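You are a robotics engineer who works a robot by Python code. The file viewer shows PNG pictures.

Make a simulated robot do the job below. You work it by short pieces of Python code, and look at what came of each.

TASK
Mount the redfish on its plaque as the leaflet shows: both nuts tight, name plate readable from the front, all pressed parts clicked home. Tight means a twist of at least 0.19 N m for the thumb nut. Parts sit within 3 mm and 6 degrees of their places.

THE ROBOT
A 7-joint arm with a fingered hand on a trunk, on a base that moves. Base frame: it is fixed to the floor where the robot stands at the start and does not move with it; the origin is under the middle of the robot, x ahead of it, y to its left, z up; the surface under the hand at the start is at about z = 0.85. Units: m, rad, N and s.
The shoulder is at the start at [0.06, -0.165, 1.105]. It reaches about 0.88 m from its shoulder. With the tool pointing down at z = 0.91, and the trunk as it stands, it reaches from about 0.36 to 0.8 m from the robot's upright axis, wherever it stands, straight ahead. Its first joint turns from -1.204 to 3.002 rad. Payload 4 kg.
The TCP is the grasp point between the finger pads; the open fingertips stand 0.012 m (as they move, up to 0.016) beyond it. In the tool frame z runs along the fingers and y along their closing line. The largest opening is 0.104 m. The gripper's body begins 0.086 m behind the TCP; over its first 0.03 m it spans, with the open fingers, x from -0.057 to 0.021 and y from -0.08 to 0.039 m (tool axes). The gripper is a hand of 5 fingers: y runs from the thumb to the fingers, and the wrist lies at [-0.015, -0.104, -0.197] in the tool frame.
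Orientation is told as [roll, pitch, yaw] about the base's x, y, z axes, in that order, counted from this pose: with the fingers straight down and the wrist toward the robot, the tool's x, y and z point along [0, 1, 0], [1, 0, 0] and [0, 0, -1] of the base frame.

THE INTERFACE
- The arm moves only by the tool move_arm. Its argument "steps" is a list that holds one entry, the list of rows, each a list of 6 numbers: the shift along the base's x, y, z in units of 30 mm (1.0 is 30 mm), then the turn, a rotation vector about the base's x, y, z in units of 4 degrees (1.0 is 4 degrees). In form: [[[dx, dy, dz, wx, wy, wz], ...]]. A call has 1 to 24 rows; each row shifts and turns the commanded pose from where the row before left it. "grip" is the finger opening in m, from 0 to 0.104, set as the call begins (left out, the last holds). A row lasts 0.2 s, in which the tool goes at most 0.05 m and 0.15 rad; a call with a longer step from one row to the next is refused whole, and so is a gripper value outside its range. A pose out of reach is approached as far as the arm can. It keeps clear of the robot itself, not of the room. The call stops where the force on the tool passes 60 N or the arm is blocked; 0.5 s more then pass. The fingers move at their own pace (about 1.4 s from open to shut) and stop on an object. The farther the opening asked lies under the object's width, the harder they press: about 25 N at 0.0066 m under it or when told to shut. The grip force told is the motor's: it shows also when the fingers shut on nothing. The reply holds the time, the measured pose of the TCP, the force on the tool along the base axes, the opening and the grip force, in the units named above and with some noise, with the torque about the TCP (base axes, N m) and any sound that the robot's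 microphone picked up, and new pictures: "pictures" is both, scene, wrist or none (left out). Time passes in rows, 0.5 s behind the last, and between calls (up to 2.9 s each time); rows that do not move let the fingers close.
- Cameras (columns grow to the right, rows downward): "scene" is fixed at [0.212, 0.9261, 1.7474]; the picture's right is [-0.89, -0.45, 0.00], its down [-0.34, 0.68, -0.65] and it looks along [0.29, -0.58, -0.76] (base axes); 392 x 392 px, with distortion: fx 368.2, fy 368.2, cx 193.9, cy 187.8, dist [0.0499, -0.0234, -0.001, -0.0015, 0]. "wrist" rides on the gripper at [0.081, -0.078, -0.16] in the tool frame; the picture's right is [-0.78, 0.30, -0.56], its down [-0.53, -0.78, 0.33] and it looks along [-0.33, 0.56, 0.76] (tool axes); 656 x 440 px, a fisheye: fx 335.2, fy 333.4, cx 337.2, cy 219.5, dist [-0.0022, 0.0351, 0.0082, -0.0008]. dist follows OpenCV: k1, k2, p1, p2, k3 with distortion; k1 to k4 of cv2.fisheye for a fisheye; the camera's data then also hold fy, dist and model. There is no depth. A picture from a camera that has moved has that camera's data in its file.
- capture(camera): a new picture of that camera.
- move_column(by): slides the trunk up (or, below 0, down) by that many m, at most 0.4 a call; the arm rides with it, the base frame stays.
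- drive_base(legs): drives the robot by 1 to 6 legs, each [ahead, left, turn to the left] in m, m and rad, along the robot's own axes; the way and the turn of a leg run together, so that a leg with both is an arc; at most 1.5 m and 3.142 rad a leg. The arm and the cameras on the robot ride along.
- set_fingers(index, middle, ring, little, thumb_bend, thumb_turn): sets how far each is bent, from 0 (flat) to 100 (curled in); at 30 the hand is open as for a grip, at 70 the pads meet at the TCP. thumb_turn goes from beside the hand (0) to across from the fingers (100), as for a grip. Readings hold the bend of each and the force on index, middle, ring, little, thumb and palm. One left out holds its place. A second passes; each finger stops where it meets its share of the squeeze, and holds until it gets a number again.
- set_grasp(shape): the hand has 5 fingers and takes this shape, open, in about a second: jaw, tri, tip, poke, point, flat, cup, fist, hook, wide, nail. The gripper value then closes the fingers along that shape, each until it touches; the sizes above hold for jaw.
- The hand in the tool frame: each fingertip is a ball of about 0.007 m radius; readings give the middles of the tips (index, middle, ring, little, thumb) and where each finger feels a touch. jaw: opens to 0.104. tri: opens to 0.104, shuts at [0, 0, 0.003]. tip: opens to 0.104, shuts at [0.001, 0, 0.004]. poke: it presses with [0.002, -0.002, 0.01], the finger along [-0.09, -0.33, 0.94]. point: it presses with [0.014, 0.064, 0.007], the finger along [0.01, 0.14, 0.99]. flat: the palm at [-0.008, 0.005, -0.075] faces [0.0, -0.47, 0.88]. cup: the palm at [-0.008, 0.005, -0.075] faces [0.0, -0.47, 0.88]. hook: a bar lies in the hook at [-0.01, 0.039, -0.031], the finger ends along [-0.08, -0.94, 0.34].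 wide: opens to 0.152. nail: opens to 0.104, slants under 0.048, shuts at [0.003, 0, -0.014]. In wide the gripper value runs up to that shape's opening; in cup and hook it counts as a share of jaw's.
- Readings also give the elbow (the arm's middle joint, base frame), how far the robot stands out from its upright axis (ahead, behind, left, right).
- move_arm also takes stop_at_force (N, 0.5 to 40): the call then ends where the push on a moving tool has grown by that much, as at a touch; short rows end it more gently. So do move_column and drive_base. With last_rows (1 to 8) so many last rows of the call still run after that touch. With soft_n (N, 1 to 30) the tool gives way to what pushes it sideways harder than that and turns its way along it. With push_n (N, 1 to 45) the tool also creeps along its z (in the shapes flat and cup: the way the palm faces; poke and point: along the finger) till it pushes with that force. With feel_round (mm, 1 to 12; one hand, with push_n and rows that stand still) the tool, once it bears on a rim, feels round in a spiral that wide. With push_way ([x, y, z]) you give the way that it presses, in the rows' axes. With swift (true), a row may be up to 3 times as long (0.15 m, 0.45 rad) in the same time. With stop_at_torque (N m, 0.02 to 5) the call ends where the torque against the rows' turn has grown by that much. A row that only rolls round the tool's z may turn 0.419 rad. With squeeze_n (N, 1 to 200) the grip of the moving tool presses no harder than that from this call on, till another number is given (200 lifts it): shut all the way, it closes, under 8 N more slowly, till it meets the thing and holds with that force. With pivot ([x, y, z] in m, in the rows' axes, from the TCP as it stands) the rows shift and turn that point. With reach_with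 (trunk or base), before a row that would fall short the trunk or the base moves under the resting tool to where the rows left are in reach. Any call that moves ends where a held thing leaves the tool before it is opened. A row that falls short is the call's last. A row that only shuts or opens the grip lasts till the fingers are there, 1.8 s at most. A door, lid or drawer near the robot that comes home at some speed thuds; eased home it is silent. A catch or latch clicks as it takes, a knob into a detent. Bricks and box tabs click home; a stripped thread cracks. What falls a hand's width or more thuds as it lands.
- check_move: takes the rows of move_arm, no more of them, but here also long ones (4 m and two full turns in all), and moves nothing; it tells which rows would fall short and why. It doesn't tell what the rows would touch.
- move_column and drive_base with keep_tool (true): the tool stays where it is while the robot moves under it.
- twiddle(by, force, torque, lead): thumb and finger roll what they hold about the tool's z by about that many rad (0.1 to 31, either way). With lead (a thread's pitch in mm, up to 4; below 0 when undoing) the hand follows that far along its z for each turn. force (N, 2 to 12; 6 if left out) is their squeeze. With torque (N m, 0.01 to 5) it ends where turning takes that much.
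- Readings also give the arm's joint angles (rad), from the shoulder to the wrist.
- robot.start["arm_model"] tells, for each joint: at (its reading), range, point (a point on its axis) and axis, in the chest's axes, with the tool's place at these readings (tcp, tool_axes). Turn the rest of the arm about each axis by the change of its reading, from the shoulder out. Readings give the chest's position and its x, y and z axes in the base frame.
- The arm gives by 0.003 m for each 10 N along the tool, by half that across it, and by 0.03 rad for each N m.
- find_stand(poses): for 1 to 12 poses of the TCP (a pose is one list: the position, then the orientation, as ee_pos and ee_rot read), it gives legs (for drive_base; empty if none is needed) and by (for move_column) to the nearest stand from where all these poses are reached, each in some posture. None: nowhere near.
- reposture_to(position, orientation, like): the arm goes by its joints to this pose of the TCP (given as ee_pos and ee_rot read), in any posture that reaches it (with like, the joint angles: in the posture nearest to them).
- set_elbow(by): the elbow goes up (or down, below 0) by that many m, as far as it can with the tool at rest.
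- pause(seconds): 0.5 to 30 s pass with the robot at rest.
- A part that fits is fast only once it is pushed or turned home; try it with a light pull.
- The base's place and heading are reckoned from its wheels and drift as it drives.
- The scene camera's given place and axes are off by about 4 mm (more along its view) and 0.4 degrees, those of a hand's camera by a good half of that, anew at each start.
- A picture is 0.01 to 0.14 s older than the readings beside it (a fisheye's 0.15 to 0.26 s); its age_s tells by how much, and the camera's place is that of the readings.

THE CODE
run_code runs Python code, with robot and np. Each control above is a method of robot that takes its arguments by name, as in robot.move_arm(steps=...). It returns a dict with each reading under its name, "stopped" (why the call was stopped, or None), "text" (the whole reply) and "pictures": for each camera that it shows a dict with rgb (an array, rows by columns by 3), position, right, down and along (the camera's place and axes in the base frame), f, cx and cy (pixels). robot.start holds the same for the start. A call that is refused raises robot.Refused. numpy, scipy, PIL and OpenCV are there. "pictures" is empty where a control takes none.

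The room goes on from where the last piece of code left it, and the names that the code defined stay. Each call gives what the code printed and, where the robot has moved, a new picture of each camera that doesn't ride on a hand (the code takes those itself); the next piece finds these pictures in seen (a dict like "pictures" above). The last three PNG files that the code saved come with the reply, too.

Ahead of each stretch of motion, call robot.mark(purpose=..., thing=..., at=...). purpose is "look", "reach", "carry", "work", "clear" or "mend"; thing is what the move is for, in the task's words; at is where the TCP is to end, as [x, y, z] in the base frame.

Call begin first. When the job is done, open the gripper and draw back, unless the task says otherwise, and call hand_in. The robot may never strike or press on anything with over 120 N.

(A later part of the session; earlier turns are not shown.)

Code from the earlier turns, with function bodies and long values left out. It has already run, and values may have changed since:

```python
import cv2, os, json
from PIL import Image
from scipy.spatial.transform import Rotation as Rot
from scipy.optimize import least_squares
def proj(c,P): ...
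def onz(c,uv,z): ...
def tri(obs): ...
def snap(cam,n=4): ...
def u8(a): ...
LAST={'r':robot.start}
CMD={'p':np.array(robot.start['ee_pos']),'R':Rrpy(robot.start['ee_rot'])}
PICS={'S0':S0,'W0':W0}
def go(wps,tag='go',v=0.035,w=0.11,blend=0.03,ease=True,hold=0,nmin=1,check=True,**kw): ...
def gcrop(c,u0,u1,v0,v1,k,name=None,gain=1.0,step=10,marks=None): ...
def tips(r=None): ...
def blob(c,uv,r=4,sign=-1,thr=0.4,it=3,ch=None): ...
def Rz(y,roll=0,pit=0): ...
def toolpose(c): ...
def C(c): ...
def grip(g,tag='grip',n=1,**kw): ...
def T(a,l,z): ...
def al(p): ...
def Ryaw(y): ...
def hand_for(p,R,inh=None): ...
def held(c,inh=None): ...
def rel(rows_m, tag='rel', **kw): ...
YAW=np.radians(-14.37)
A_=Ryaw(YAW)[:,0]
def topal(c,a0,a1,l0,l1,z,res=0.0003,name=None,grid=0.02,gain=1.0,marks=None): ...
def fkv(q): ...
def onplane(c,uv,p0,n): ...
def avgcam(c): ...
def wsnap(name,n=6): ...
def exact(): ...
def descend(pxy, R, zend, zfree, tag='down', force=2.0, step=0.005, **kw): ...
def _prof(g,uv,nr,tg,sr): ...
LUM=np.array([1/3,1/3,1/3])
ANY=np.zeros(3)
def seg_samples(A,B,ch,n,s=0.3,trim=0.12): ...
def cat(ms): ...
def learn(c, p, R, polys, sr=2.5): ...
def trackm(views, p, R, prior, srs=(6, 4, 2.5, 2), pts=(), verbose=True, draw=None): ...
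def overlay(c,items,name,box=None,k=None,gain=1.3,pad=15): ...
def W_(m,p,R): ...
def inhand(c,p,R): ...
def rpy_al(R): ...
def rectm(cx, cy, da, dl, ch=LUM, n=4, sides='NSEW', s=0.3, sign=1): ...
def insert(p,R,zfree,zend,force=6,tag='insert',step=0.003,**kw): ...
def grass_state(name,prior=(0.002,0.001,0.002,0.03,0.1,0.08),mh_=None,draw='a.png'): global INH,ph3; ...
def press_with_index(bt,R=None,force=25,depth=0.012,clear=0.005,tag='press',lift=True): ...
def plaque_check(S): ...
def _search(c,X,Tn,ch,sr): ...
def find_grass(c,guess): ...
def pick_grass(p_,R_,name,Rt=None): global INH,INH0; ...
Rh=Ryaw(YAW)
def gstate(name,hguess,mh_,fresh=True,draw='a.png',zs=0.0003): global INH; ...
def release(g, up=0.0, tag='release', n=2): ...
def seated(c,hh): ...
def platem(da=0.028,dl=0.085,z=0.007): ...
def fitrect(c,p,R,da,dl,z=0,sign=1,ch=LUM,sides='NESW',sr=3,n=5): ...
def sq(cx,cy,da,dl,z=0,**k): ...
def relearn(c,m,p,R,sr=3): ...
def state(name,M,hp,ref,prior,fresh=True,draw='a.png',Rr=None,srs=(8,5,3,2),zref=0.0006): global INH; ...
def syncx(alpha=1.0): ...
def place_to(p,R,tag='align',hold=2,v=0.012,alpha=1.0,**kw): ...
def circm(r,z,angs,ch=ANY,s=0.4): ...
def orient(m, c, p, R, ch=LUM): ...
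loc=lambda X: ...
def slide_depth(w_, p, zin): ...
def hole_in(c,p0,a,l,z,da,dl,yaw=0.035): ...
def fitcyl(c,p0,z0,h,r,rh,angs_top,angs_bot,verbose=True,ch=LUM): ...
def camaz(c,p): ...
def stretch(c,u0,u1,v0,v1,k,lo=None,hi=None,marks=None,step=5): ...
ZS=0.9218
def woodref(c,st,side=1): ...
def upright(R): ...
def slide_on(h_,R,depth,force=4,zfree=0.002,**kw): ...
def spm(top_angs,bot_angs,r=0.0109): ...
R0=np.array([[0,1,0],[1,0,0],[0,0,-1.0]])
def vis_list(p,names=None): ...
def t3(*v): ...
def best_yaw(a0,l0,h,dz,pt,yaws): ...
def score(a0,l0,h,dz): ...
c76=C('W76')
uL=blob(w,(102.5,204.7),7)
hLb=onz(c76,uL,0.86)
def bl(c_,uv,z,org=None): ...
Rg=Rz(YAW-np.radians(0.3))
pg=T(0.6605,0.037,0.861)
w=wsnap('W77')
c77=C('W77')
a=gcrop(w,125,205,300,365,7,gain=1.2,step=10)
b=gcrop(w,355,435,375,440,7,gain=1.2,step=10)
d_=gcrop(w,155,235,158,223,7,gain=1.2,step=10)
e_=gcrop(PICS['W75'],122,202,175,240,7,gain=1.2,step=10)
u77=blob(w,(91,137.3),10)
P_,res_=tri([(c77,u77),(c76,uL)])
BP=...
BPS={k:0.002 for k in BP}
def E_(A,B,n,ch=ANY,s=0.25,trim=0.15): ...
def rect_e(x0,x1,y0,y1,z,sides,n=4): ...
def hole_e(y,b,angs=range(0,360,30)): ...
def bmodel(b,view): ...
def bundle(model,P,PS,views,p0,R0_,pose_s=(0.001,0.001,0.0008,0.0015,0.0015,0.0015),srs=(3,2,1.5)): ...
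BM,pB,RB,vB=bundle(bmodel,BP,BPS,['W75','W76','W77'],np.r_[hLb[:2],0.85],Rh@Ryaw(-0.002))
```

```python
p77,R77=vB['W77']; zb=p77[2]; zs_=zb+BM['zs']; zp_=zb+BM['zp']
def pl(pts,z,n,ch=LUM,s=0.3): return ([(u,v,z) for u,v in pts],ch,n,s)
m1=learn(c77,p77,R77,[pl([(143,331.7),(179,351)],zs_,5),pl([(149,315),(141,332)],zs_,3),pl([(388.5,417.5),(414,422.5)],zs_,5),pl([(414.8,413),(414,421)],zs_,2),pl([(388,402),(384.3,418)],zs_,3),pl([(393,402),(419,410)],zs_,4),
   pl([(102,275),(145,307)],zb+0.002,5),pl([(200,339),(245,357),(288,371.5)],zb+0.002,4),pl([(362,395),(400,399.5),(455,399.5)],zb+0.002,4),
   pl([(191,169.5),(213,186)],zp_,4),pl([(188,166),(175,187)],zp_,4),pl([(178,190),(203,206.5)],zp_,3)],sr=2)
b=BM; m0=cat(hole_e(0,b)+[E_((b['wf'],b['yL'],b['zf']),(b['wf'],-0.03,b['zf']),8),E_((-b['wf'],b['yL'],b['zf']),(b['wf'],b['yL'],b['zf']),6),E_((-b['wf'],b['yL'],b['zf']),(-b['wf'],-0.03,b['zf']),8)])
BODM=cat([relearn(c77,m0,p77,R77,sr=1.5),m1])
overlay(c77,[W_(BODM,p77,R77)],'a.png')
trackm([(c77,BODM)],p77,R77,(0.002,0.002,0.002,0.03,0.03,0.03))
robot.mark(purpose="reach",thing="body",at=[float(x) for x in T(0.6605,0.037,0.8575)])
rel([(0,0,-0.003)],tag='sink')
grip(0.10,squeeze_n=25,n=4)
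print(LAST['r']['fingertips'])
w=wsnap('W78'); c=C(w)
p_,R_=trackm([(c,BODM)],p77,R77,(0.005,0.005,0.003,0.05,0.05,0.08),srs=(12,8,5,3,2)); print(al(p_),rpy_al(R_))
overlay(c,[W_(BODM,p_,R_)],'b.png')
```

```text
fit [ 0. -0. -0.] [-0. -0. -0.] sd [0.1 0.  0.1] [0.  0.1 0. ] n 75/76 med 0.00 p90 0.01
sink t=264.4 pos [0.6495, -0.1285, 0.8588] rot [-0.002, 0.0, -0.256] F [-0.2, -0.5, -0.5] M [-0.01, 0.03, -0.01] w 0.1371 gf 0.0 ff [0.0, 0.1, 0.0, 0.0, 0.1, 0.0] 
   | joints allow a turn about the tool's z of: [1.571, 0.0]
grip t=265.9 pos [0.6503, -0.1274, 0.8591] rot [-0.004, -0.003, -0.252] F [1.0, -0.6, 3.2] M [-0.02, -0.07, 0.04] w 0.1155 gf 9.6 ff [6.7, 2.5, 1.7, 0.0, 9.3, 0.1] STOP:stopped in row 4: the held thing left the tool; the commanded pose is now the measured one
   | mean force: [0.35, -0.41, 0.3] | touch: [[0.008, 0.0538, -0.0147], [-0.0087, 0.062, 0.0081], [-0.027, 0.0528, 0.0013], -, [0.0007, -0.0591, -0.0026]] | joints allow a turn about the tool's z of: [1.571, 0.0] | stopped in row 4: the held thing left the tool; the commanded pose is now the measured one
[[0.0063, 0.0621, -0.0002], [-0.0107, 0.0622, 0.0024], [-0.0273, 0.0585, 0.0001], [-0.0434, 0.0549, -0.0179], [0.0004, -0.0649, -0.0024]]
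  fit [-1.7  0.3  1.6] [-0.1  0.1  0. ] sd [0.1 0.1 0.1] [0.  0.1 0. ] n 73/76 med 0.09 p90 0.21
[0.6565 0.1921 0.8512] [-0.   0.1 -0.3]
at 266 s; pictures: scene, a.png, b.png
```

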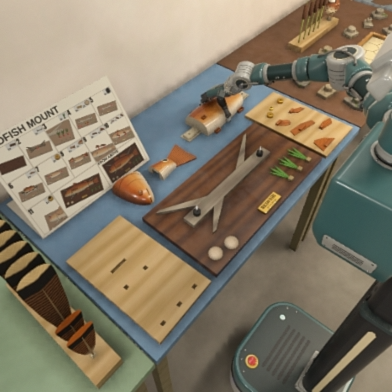

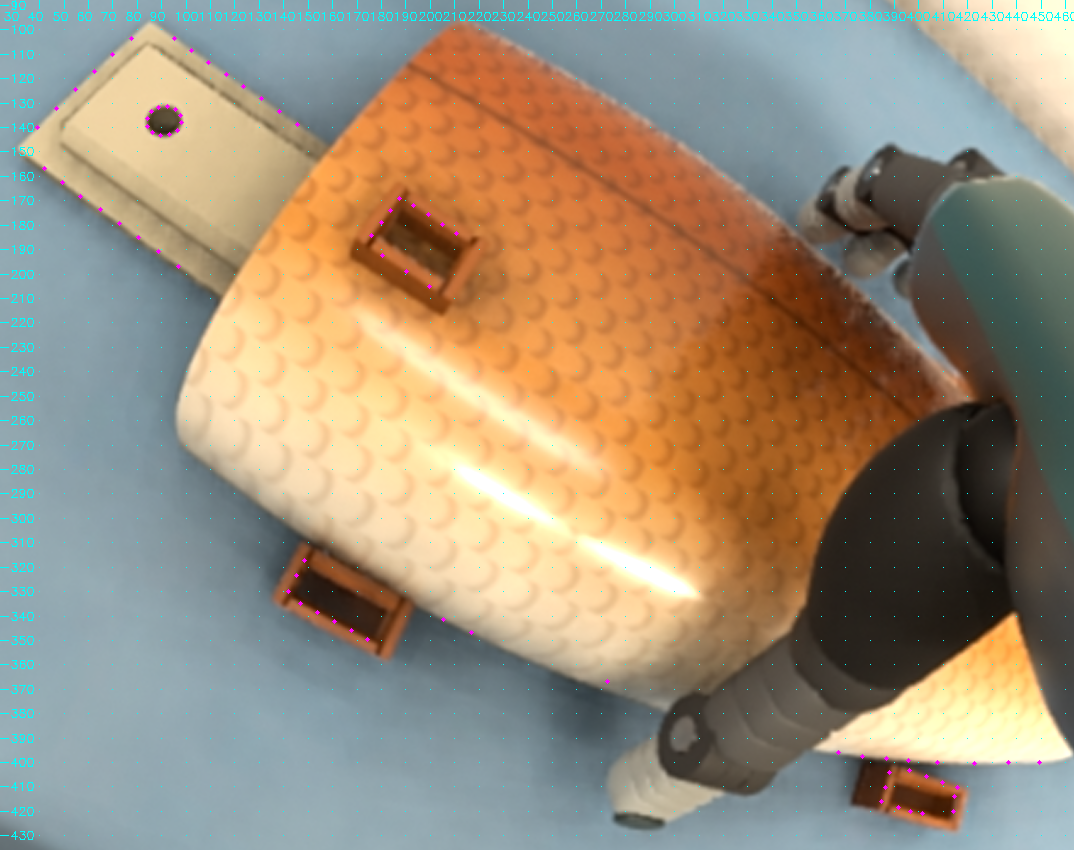

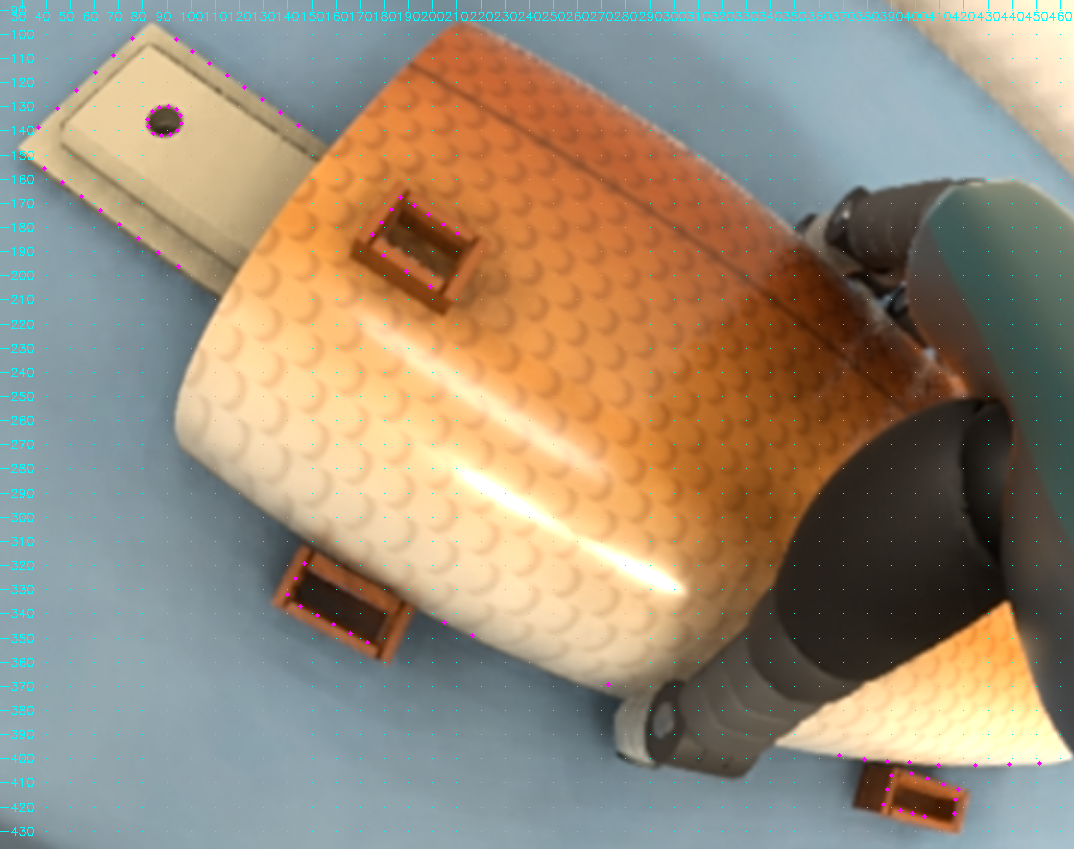

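```python
m3=learn(c77,p77,R77,[pl([(101,272),(145,303)],zb+0.002,5),pl([(198,341),(243,362),(280,376.5)],zb+0.002,3)],sr=5)
keep=np.ones(len(BODM['X']),bool); u=proj(c77,W_(BODM,p77,R77)); keep&=~((u[:,0]>195)&(u[:,0]<295)&(u[:,1]>330))
BODM=cat([{k:v[keep] for k,v in BODM.items()},m3]); overlay(c77,[W_(BODM,p77,R77)],'a.png')
grip(0.10,squeeze_n=25,n=3)
```

```text
grip t=267.1 pos [0.6501, -0.1288, 0.8594] rot [-0.003, 0.001, -0.253] F [0.8, -1.0, 4.3] M [0.04, 0.11, 0.04] w 0.1123 gf 19.3 ff [13.6, 3.8, 2.9, 0.0, 20.5, 0.0] 
   | mean force: [0.15, -0.25, 4.18] | touch: [[0.008, 0.0535, -0.016], [-0.01, 0.0564, 0.0037], [-0.027, 0.0544, 0.0005], -, [0.0007, -0.0596, -0.0025]] | joints allow a turn about the tool's z of: [1.571, 0.0]
at 267 s; pictures: scene, a.png
```

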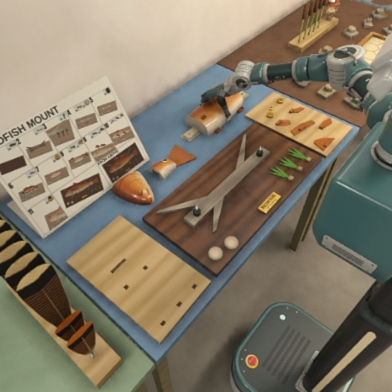

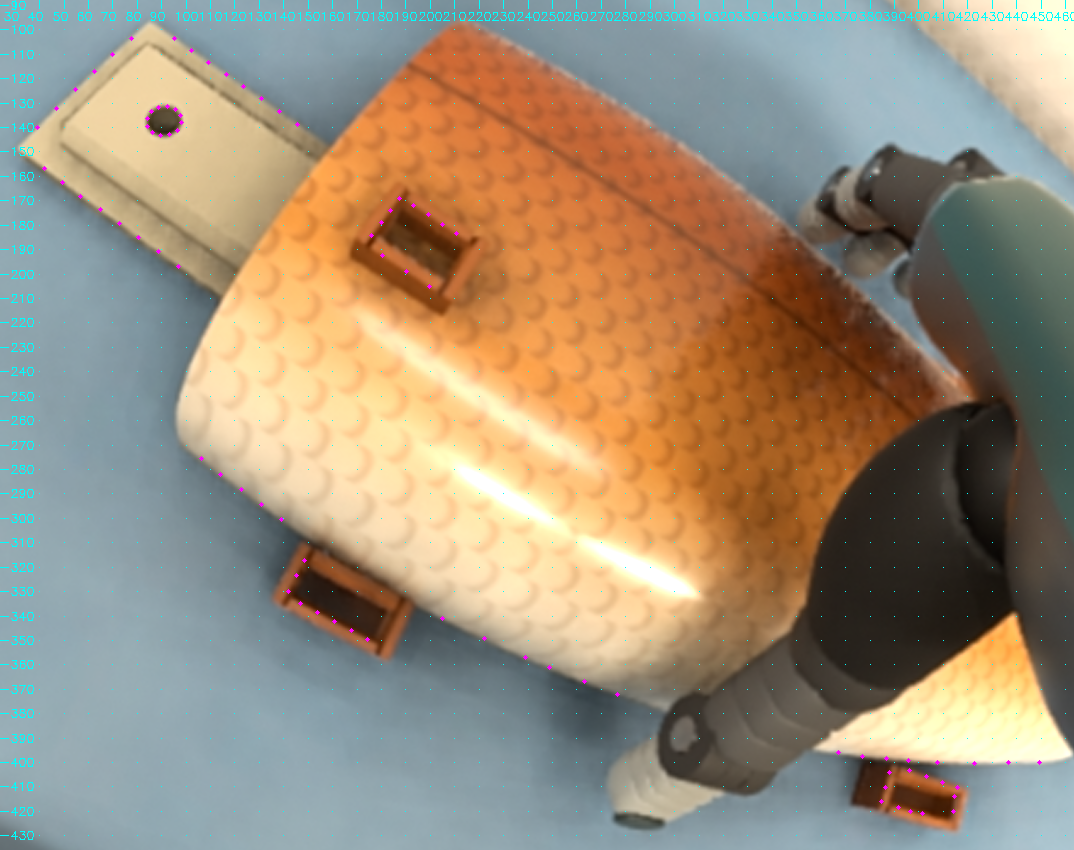

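```python
w=wsnap('W79'); c=C(w)
p_,R_=trackm([(c,BODM)],p_,R_,(0.005,0.005,0.003,0.05,0.05,0.08),srs=(8,5,3,2)); print(al(p_),rpy_al(R_)); INH0=INH=inhand(w,p_,R_); print(INH0[0])
robot.mark(purpose="carry",thing="body",at=[float(x) for x in T(0.394,0.306,0.905)])
rel([(0,0,0.003),(0,0,0.005),(0,0,0.006),(0,0,0.006),(0,0,0),(0,0,0)],tag='lift')
w=wsnap('W80'); c=C(w)
p_,R_=trackm([(c,BODM)],*held(w,INH0),(0.005,0.005,0.005,0.08,0.08,0.05),srs=(12,8,5,3,2)); print(al(p_),rpy_al(R_)); INH=inhand(w,p_,R_); print(INH[0])
overlay(c,[W_(BODM,p_,R_)],'b.png')
```

```text
fit [-0.2 -0.7 -1.1] [-0.  0.  0.] sd [0.1 0.  0.1] [0.  0.1 0. ] n 82/84 med 0.09 p90 0.21
[0.6563 0.1914 0.8501] [-0.   0.1 -0.3]
[ 0.1541 -0.0045  0.0096]
lift t=268.5 pos [0.6498, -0.1288, 0.8779] rot [-0.003, -0.001, -0.255] F [0.0, -0.3, -3.6] M [-0.08, 0.0, -0.01] w 0.111 gf 25.3 ff [16.8, 5.1, 4.1, 0.0, 27.0, 0.0] 
   | mean force: [-0.36, -0.19, -4.12] | touch: [[0.0063, 0.0536, -0.0153], [-0.0114, 0.0555, 0.0027], [-0.0266, 0.0535, 0.0007], -, [0.0012, -0.0594, -0.0012]] | joints allow a turn about the tool's z of: [1.745, 0.0]
  fit [ 0.9 -0.  -2.7] [-0.7 -0.2 -0.4] sd [0.1 0.1 0.1] [0.1 0.1 0. ] n 79/84 med 0.09 p90 0.32
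[0.6584 0.1907 0.8661] [-0.7 -0.3 -0.8]
[ 0.154  -0.0036  0.0123]
at 268 s; pictures: scene, b.png
```

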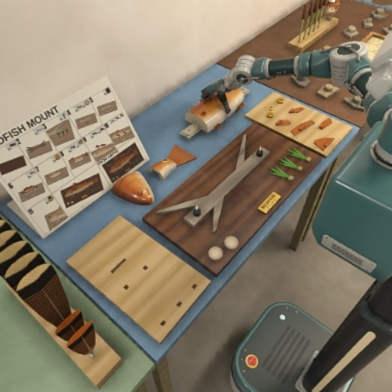

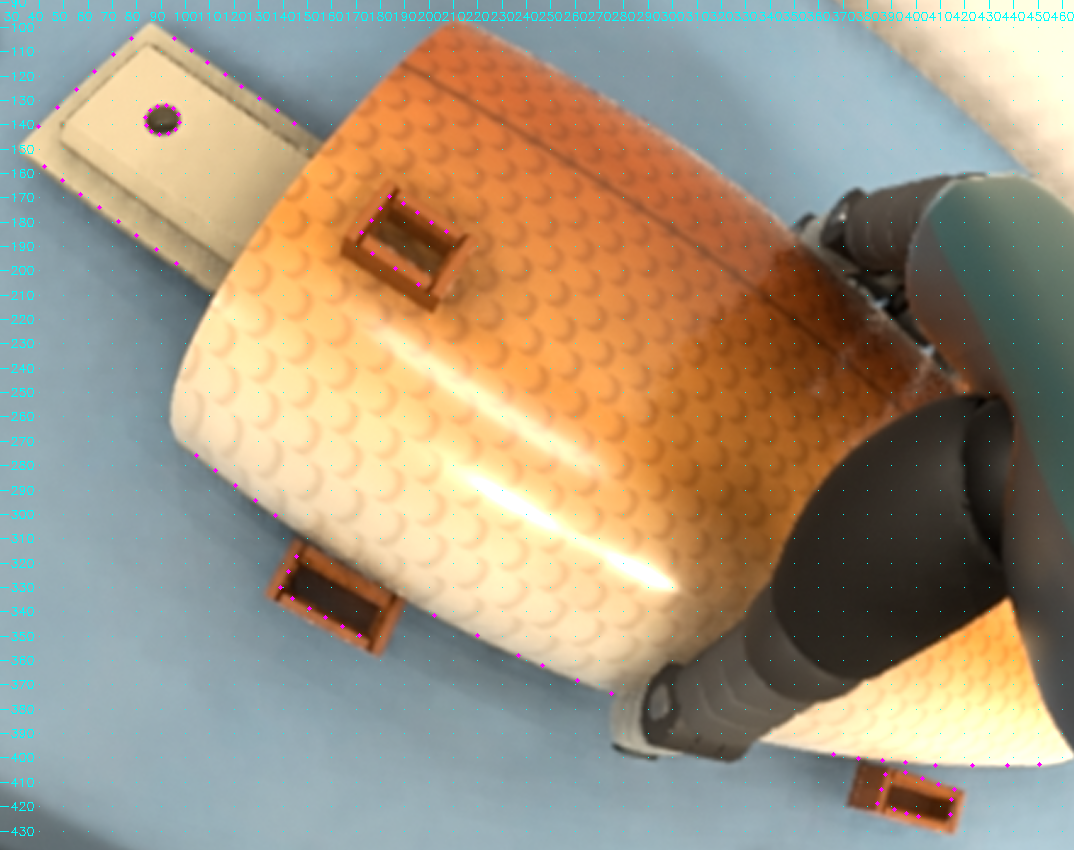

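```python
INH0=INH
stLg=T(0.391,0.460,ZS)
pt,Rt_=hand_for(stLg+0.03*A_+[0,0,0.018],Rh)
p=CMD['p'].copy()
go([(np.r_[p[:2]-0.02*A_[:2],0.945],None),(pt+0.06*A_+[0,0,0.004],Rt_),(pt,Rt_)],tag='carry',v=0.03,blend=0.04,hold=3)
w=wsnap('W81'); c=C(w)
p_,R_=trackm([(c,BODM)],*held(w,INH0),(0.005,0.005,0.005,0.08,0.08,0.05),srs=(8,5,3,2)); print(al(p_),rpy_al(R_)); INH=inhand(w,p_,R_); print(INH[0])
gcrop(w,0,656,0,440,1.7,'a.png',gain=1.1,step=50)
gcrop(w,0,140,100,260,6,'b.png',gain=1.2,step=10)
```

```text
carry t=270.7 pos [0.5914, 0.0254, 0.9516] rot [0.004, -0.001, -0.249] F [-0.1, -0.2, 0.2] M [0.04, -0.03, -0.03] w 0.0948 gf 21.9 ff [0.0, 0.0, 0.1, 0.0, 0.0, 0.1] STOP:stopped in row 10: the held thing left the tool; the commanded pose is now the measured one
   | joints allow a turn about the tool's z of: [5.585, -0.524] | stopped in row 10: the held thing left the tool; the commanded pose is now the measured one
   err [ 102.8 -165.2    1.1] [-0.41 -0.23 -0.42]
  fit [-4.  -0.9  3.4] [0.8 4.  0.7] sd [0.4 0.5 1.1] [0.4 0.3 0.2] n 25/84 med 0.46 p90 2.29
[0.5561 0.3248 0.944 ] [0.6 3.7 0.3]
[ 0.1532 -0.0076  0.0089]
at 271 s; pictures: scene, a.png, b.png
```

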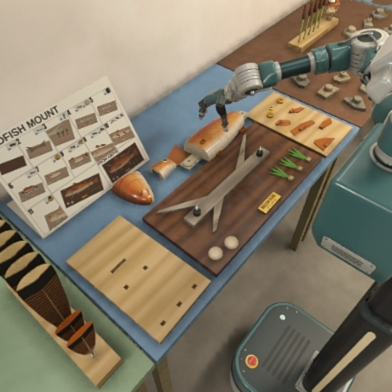

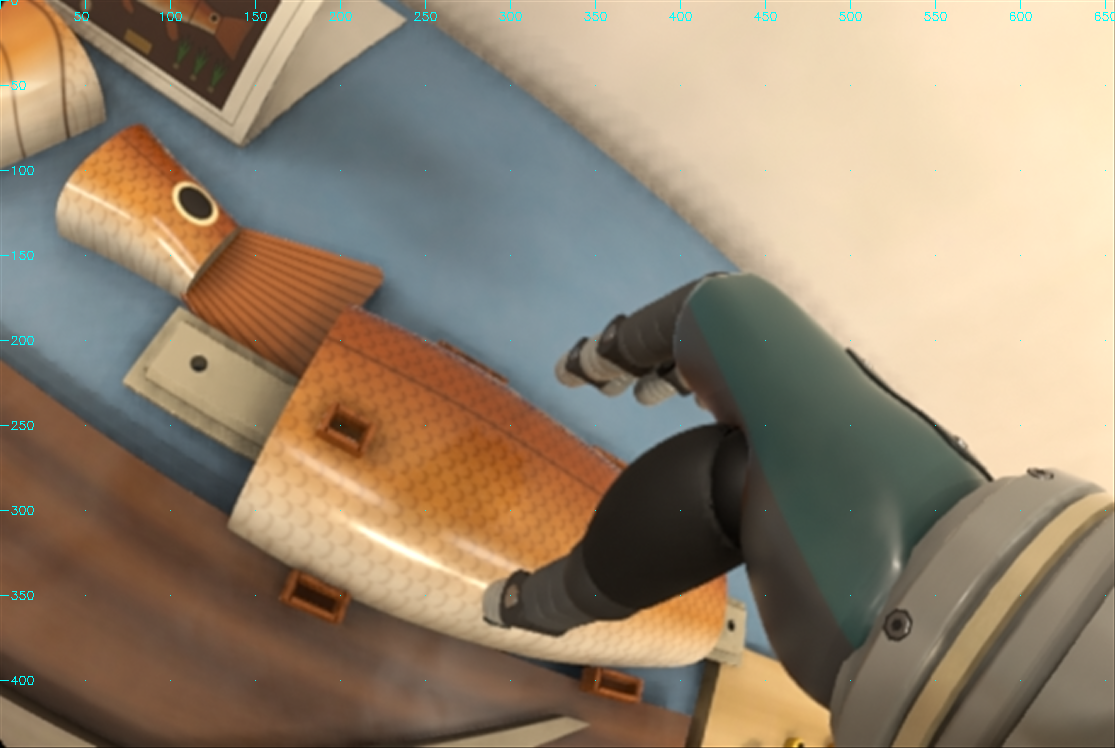

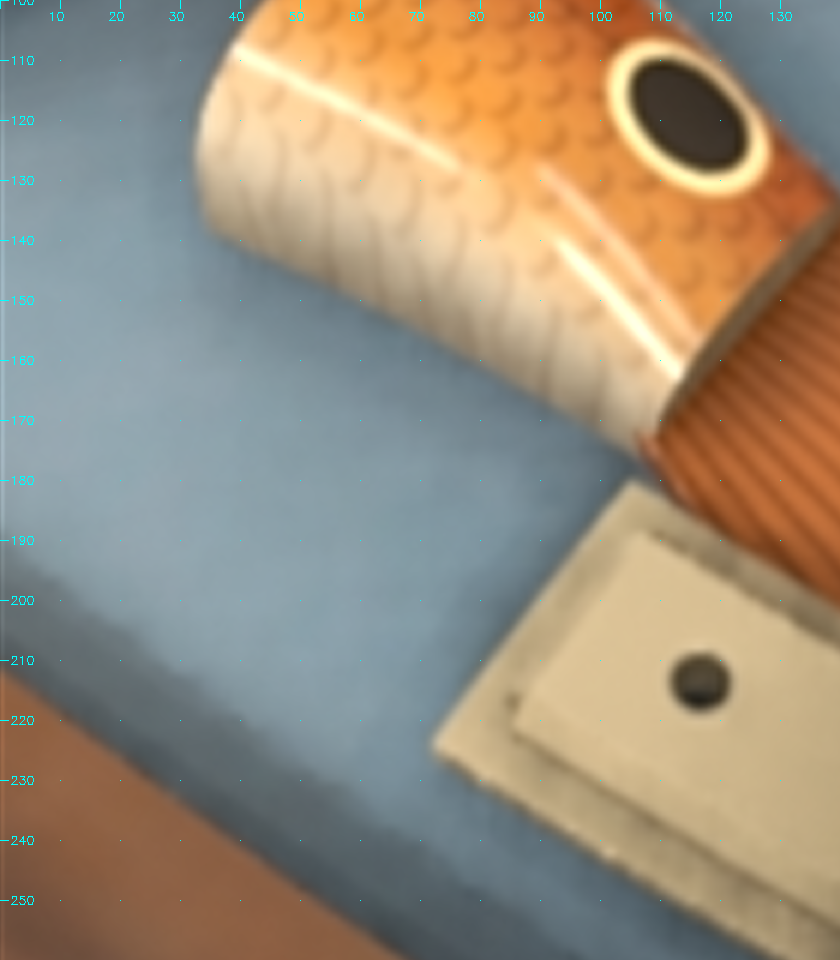

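```python
print(LAST['r']['text'])
S=snap('scene',8); PICS['S11']=S
a=gcrop(PICS['S10'],100,290,80,230,5.5,gain=1.2,step=20); b=gcrop(S,100,290,80,230,5.5,'a.png',gain=1.2,step=20)
c81=C('W81')
pts=[(c81,np.array([0,0,BM['zt']]),blob(w,(116.7,213.7),8),0.3),(c81,np.array([0,-0.321,BM['zt']]),blob(w,(430,367.5),4),0.4),
 (c81,np.array([0.022,0.0252,0.0024]),(105.2,179.8),0.5),(c81,np.array([-0.022,0.0252,0.0024]),(71.7,224.2),0.5)]
gcrop(w,150,240,225,375,6,'b.png',gain=1.2,step=10)
gcrop(w,320,460,330,440,7,'c.png',gain=1.2,step=10)
print([p[2] for p in pts])
```

```text
t: 270.7
ee_pos: [0.5914, 0.0254, 0.9516]
ee_rot: [0.004, -0.001, -0.249]
ft_force: [-0.1, -0.2, 0.2]
moment: [0.04, -0.03, -0.03]
gripper_width: 0.0948
finger_force: 21.9
shape: wide
bend: [36.0, 34.0, 32.0, 31.0, 34.0, 98.0]
finger forces: [0.0, 0.0, 0.1, 0.0, 0.0, 0.1]
fingertips: [[0.0067, 0.0489, 0.0064], [-0.0113, 0.053, 0.0046], [-0.0266, 0.058, 0.0003], [-0.0429, 0.0562, -0.019], [-0.0001, -0.045, 0.0048]]
joint angles: [1.587, 0.988, -1.803, 1.803, -2.183, 0.962, -2.082]
elbow: [0.2105, -0.1083, 1.2206]
joints allow a turn about the tool's z of: [5.585, -0.524]
trunk travel left (down, up): [-0.716, 0.194]
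robot x, y, heading: [0.0593, 0.3798, -0.244]
stands out: [0.673, 0.24, 0.24, 0.516]
chest position: [0.0624, 0.3728, 1.2206]
chest axes: [[0.97, -0.2431, -0.0027], [0.2431, 0.97, 0.004], [0.0016, -0.0046, 1.0]]
stopped in row 10: the held thing left the tool; the commanded pose is now the measured one
[array([116.7004, 213.9392]), array([429.8872, 368.0013]), (105.2, 179.8), (71.7, 224.2)]
at 271 s; pictures: a.png, b.png, c.png
```

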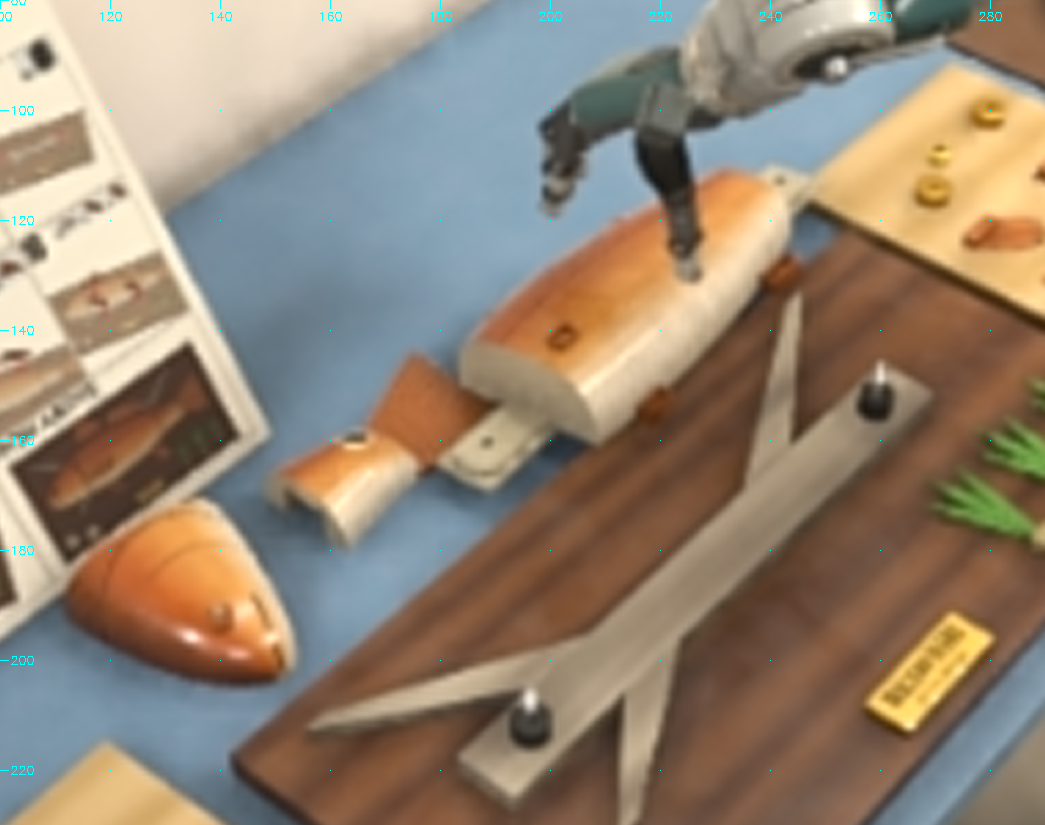

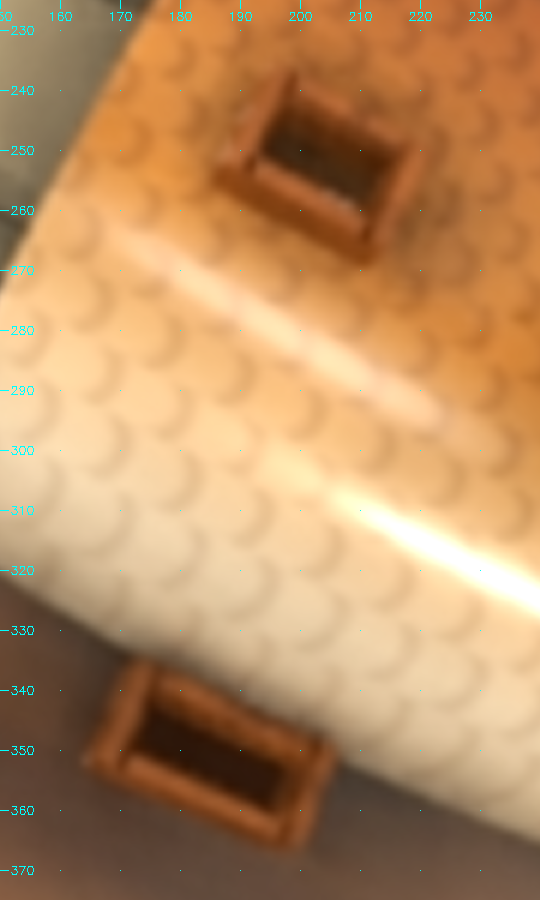

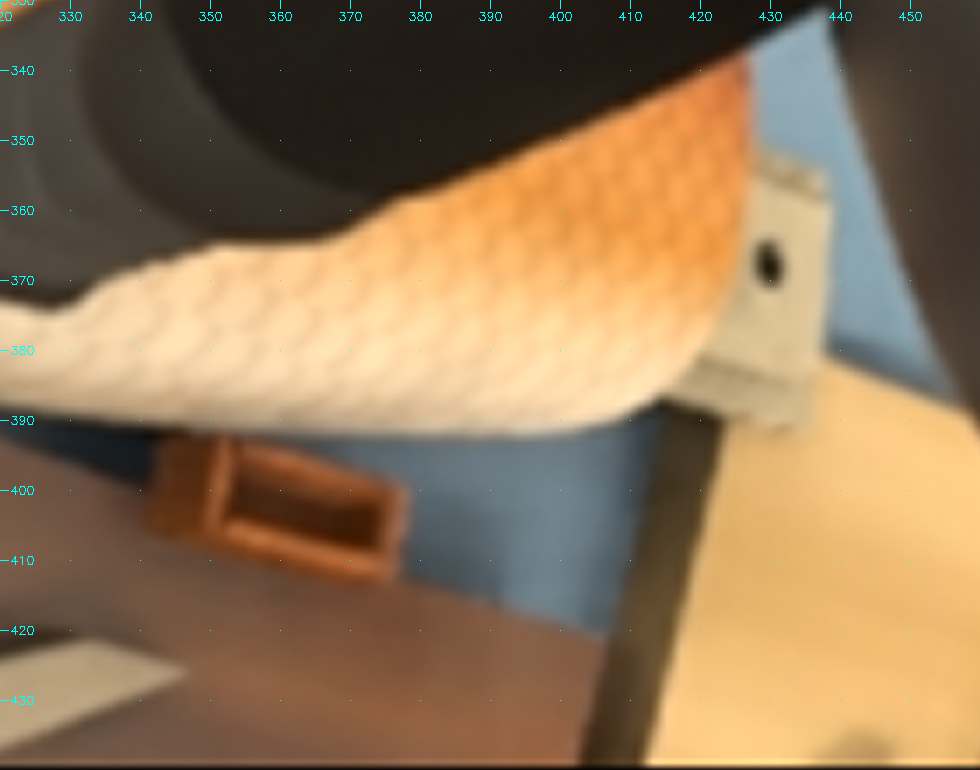

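```python
b=BM
pts+=[(c81,np.array([b['px0'],-0.0741,b['zs']]),(163.5,351.5),0.7),(c81,np.array([b['px0'],b['py0'],b['zs']]),(199,367),0.7),(c81,np.array([b['ax0'],b['ay0'],b['zs']]),(376.5,413),0.7),(c81,np.array([b['cx1'],b['cy0'],b['zp']]),(220.3,250),0.7),(c81,np.array([b['cx1'],-0.058,b['zp']]),(198,236),0.7)]
p_,R_=trackm([(c81,BODM)],T(0.56,0.29,0.865),Rh,(0.05,0.05,0.05,0.3,0.3,0.3),srs=(3,2,2),pts=pts); print(al(p_),rpy_al(R_)); print('right hole',al(p_+R_@[0,-0.321,0]))
for nm,X in dict(near=(-0.057,-0.15,0),far=(0.062,-0.15,0),d1=(0.0766,-0.11,0),d2=(0.067,-0.21,0),farL=(0.057,-0.04,0),nearL=(-0.054,-0.04,0),pelv=(-0.07,-0.085,0),tabR=(-0.022,-0.343,0)).items(): print(nm,al(p_+R_@np.array(X)))
pF,RF=p_,R_
overlay(c81,[W_(BODM,p_,R_)],'a.png')
a=PICS['S10']['rgb'].astype(float); b_=PICS['S11']['rgb'].astype(float)
dd=dict(PICS['S11']); dd['rgb']=u8(128+2*(b_-a*b_.mean()/a.mean()))
gcrop(dd,90,370,70,290,4,'b.png',step=50)
a=topal(C('W74'),0.5,0.72,0.18,0.52,0.856,res=0.0004); b_=topal(c81,0.5,0.72,0.18,0.52,0.856,res=0.0004); Image.fromarray(np.vstack([a,b_])).save('c.png')
```

```text
fit [-4.4 15.9  0.5] [0.4 7.2 2.7] sd [0.1 0.1 0.2] [0.1 0.1 0. ] n 82/84 med 0.20 p90 0.41
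[0.5556 0.3059 0.8655] [0.5 7.2 2.8]
right hole [ 0.5708 -0.0148  0.8625]
near [0.5062 0.1533 0.8712]
far [0.6242 0.159  0.8564]
d1 [0.6367 0.1997 0.8549]
d2 [0.632  0.0993 0.8552]
farL [0.614  0.2687 0.858 ]
nearL [0.504  0.2633 0.8719]
pelv [0.4903 0.2176 0.8735]
tabR [ 0.5501 -0.0378  0.8651]
at 271 s; pictures: a.png, b.png, c.png
```

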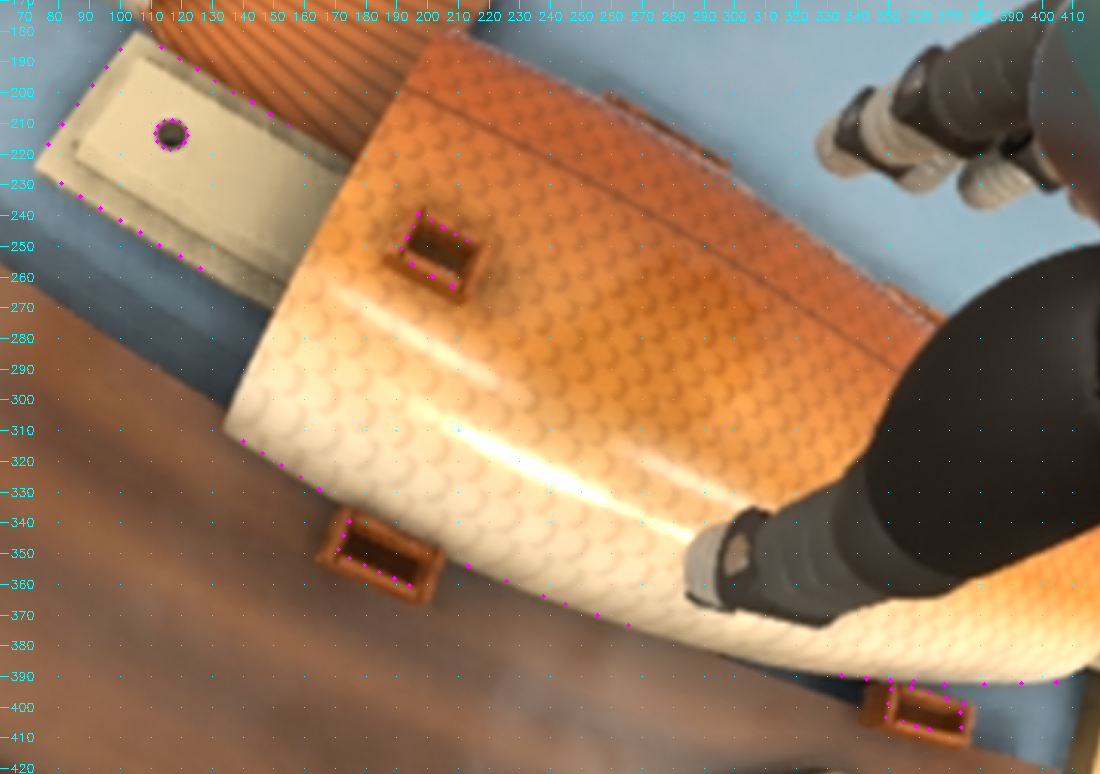

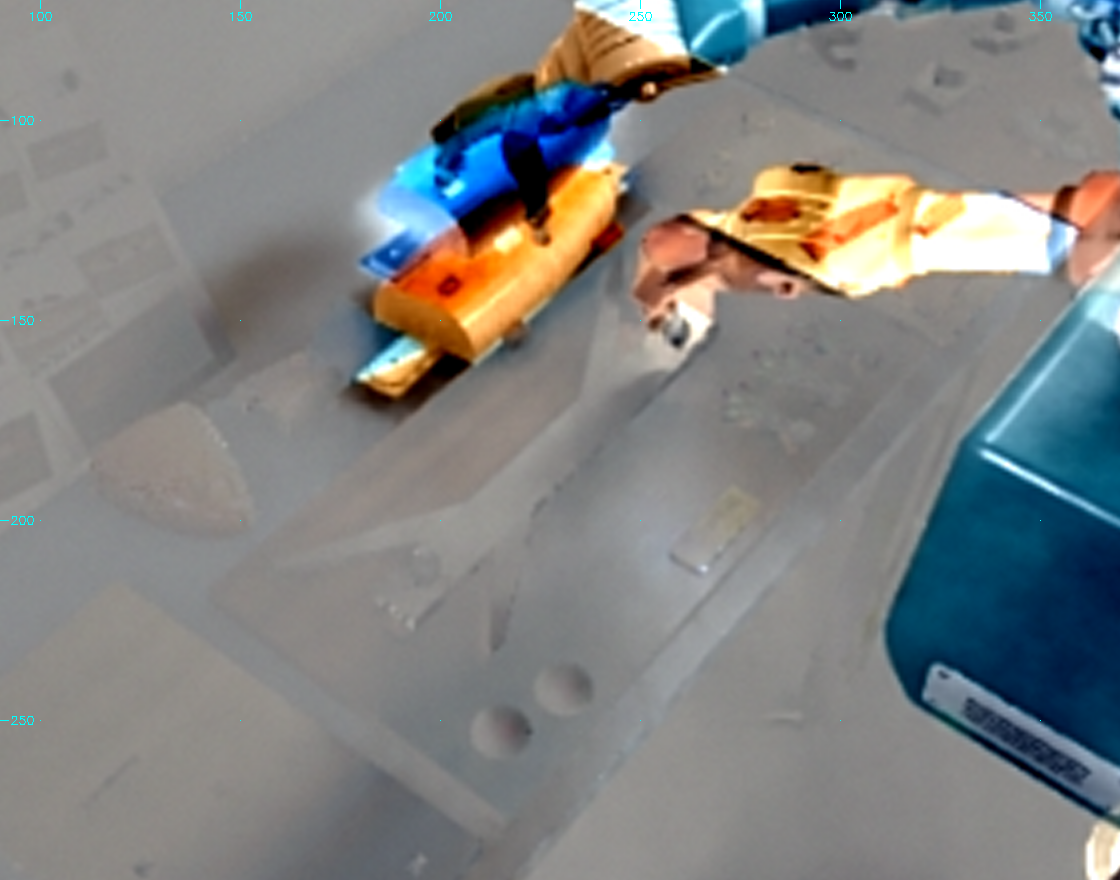

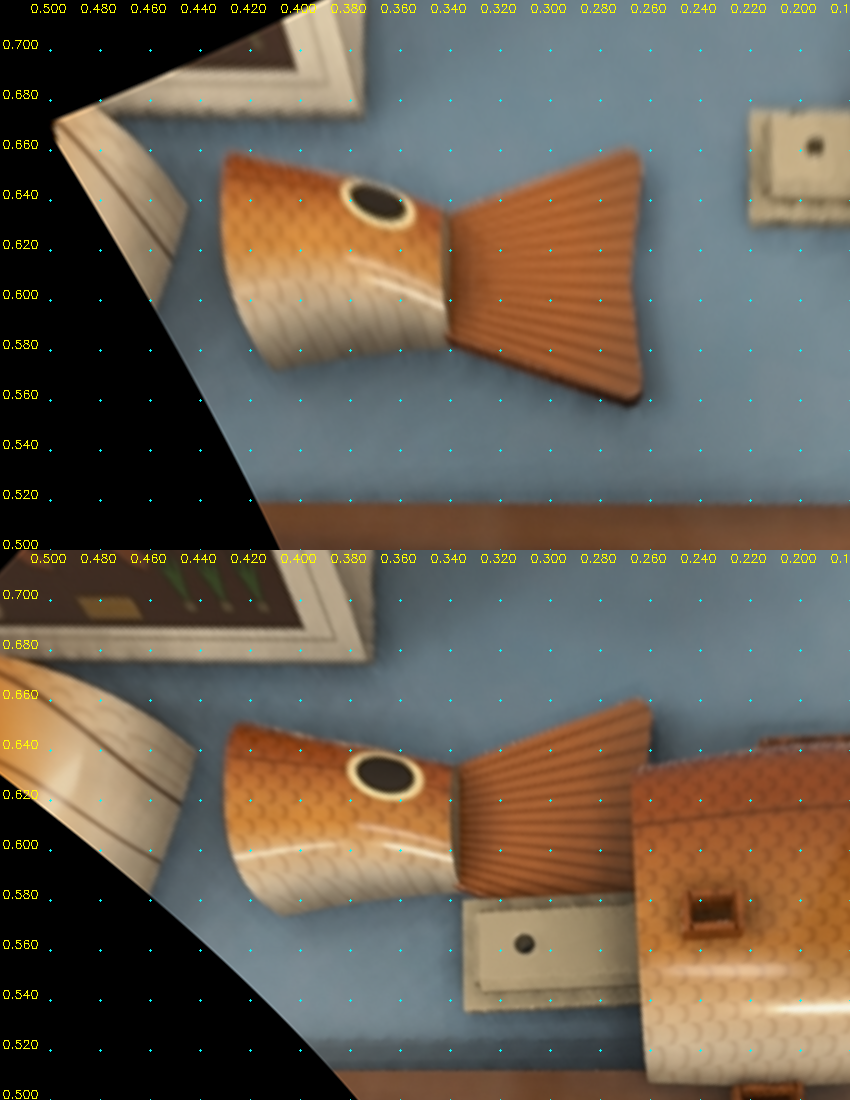

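```python
print('branch tip',al(onz(c81,(347,425.5),0.881)),al(onz(c81,(333,421),0.881)),al(onz(c81,(250,436),0.881)))
Rt=RF@Rot.from_euler('y',np.radians(-0.9)).as_matrix()@R0
pg=pF+RF@np.array([0.0095,-0.149,0.004])
TP=np.array([[0.006,0.058,0.002],[-0.011,0.057,0.004],[-0.027,0.055,0.001],[0,-0.069,-0.0045],[0.0055,0.0758,-0.0082],[-0.011,0.0757,-0.0069],[0,-0.0755,-0.008]])
pg=pg+RF[:,2]*(0.8675-pg[2]); print(al(pg)); print(al(TP@Rt.T+pg)); print(((TP@Rt.T+pg-pF)@RF).round(4))
robot.mark(purpose="mend",thing="body",at=[float(x) for x in pg])
syncx(1.0)
go([(pg-Rt[:,2]*0.075,Rt),(pg-Rt[:,2]*0.03,Rt)],tag='over',v=0.015,w=0.04,blend=0.01,hold=2,grip=0.139)
w=wsnap('W82'); c=C(w)
p_,R_=trackm([(c,BODM)],pF,RF,(0.003,0.003,0.002,0.01,0.01,0.01),srs=(6,4,2)); print(al(p_),rpy_al(R_))
print(LAST['r']['fingertips'],LAST['r']['bend']); print(inhand(w,p_,R_)[0])
overlay(c,[W_(BODM,p_,R_)],'a.png',box=(0,656,0,440))
```

```text
branch tip [0.4909 0.0754 0.881 ] [0.4911 0.0899 0.881 ] [0.4604 0.1516 0.881 ]
[0.5727 0.1575 0.8675]
[[0.6298 0.1663 0.8592]
 [0.6294 0.1492 0.8572]
 [0.6285 0.1332 0.8602]
 [0.5047 0.1541 0.8795]
 [0.6486 0.1666 0.8674]
 [0.6491 0.1501 0.866 ]
 [0.4986 0.1538 0.8837]]
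[[ 0.0675 -0.143   0.0035]
 [ 0.0666 -0.16    0.0015]
 [ 0.0645 -0.176   0.0045]
 [-0.0596 -0.149   0.008 ]
 [ 0.0852 -0.1435  0.014 ]
 [ 0.0851 -0.16    0.0127]
 [-0.0661 -0.149   0.0114]]
over t=272.9 pos [0.5977, 0.0112, 0.8974] rot [0.004, 0.107, -0.199] F [-0.3, 0.0, 0.3] M [0.01, 0.01, -0.01] w 0.1392 gf 0.0 ff [0.0, 0.0, 0.0, 0.0, 0.0, 0.1] 
   | mean force: [-0.25, -0.07, -0.01] | joints allow a turn about the tool's z of: [2.443, -0.349]
   err [0.7 1.7 0.1] [-0.32 -0.1   0.23]
  fit [ 1.1  2.2 -0.3] [-0.2 -0.1 -0.3] sd [0.1 0.1 0.2] [0.1 0.1 0. ] n 82/84 med 0.12 p90 0.31
[0.5566 0.3081 0.8651] [0.2 7.1 2.5]
[[0.0058, 0.0766, -0.0094], [-0.0112, 0.0766, -0.007], [-0.0267, 0.0767, -0.0114], [-0.0444, 0.0714, -0.0311], [0.0006, -0.0772, -0.0091]] [20.0, 20.0, 18.0, 9.0, 0.0, 100.0]
[ 0.1495 -0.0077  0.0339]
at 273 s; pictures: scene, a.png
```

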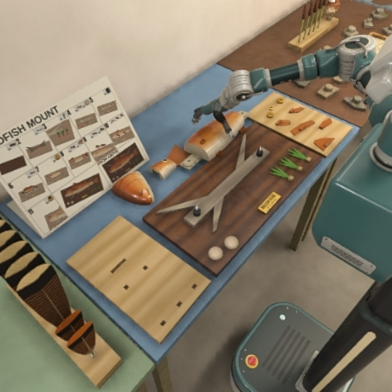

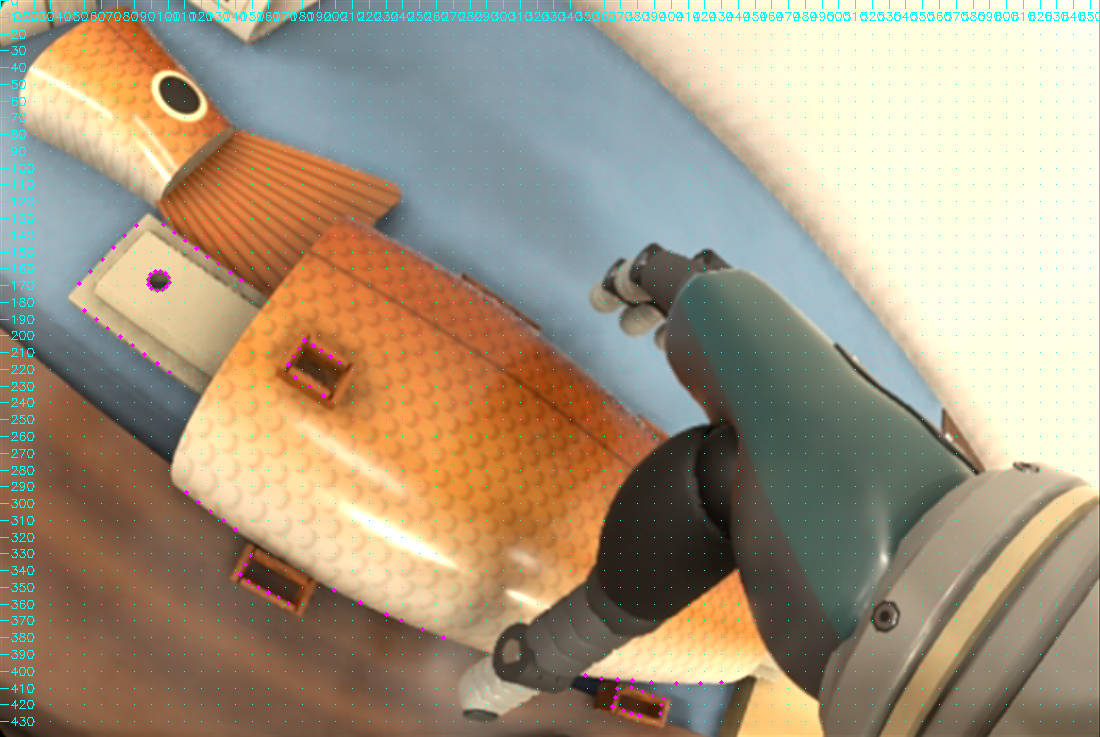

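```python
pF,RF=p_,R_
Rt=RF@Rot.from_euler('y',np.radians(-0.7)).as_matrix()@R0
pg=pF+RF@np.array([0.009,-0.1495,0.004]); pg=pg+RF[:,2]*(0.8672-pg[2])
syncx(0.7); d_=pg-CMD['p']; wv=Rot.from_matrix(Rt@CMD['R'].T).as_rotvec()
rel([np.r_[d_/6,wv/6]]*6,tag='down',stop_at_force=3)
w=wsnap('W83'); c=C(w)
p_,R_=trackm([(c,BODM)],pF,RF,(0.003,0.003,0.002,0.01,0.01,0.01),srs=(6,4,2)); print(al(p_),rpy_al(R_)); print(inhand(w,p_,R_)[0])
print(al(tips()))
```

```text
down t=275.0 pos [0.5943, 0.0116, 0.8687] rot [0.005, 0.108, -0.207] F [-0.4, 0.2, 1.6] M [0.0, 0.01, 0.06] w 0.1392 gf 0.1 ff [0.0, 0.1, 0.0, 0.1, 0.7, 0.0] STOP:stopped in row 6: the force on the tool changed by as much as was asked; the commanded pose now lies on the row's line, as far along as the tool got
   | touch: [-, -, -, -, [-0.0023, -0.0546, -0.0255]] | joints allow a turn about the tool's z of: [2.443, -0.349] | stopped in row 6: the force on the tool changed by as much as was asked; the commanded pose now lies on the row's line, as far along as the tool got
  fit [ 0.4 -1.2  0. ] [ 0.  -0.1  0.3] sd [0.1 0.  0.1] [0.  0.1 0. ] n 82/84 med 0.16 p90 0.41
[0.557  0.3069 0.8651] [0.3 7.  2.8]
[ 0.1477 -0.0084  0.0059]
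[[0.6497 0.1679 0.8698]
 [0.6501 0.1509 0.8673]
 [0.6514 0.1354 0.8716]
 [0.649  0.1175 0.8917]
 [0.4966 0.155  0.8862]]
at 275 s; pictures: scene
```

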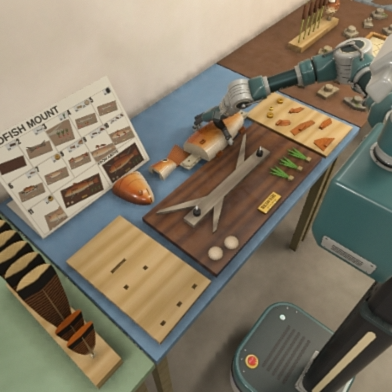

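```python
def sideview(name,x,y0,y1,z0,z1,res=0.0002,body=None,gain=1.8):
    w_=PICS[name]; c_=C(w_); tp,tR=toolpose(w_)
    ys=np.arange(y0,y1,res); zs=np.arange(z0,z1,res); Y,Z=np.meshgrid(ys,zs)
    P=np.stack([np.full_like(Y,x),Y,Z],-1)@tR.T+tp; uv=proj(c_,P).astype(np.float32)
    im=u8(gain*cv2.remap(c_['rgb'].astype(np.float32),uv[...,0],uv[...,1],cv2.INTER_CUBIC)).copy()
    for y in np.arange(np.ceil(y0*100)/100,y1,0.01):
        cv2.putText(im,'%d'%round(y*1e3),(int((y-y0)/res)-10,12),0,0.4,(255,255,0),1)
        for z in np.arange(np.ceil(z0*100)/100,z1,0.01): cv2.drawMarker(im,(int((y-y0)/res),int((z-z0)/res)),(0,255,255),cv2.MARKER_CROSS,3,1)
    for z in np.arange(np.ceil(z0*100)/100,z1,0.01): cv2.putText(im,'%d'%round(z*1e3),(2,int((z-z0)/res)),0,0.4,(255,255,0),1)
    cv2.putText(im,name,(40,40),0,0.6,(255,0,255),2)
    return im
a=[sideview(n,0.0,-0.1,-0.03,-0.07,0.015) for n in ('W83','W80','W81')]
b_=[sideview(n,0.006,0.02,0.09,-0.07,0.015) for n in ('W83','W80','W81')]
Image.fromarray(np.vstack([np.hstack(a)[:,:1050],np.hstack(b_)[:,:1050]])).save('a.png')
S=snap('scene',8); PICS['S12']=S
gcrop(S,180,260,90,170,11,'b.png',gain=1.3)
gcrop(w,0,656,0,440,1.7,'c.png',gain=1.2,step=50)
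```

```text
at 275 s; pictures: a.png, b.png, c.png
```

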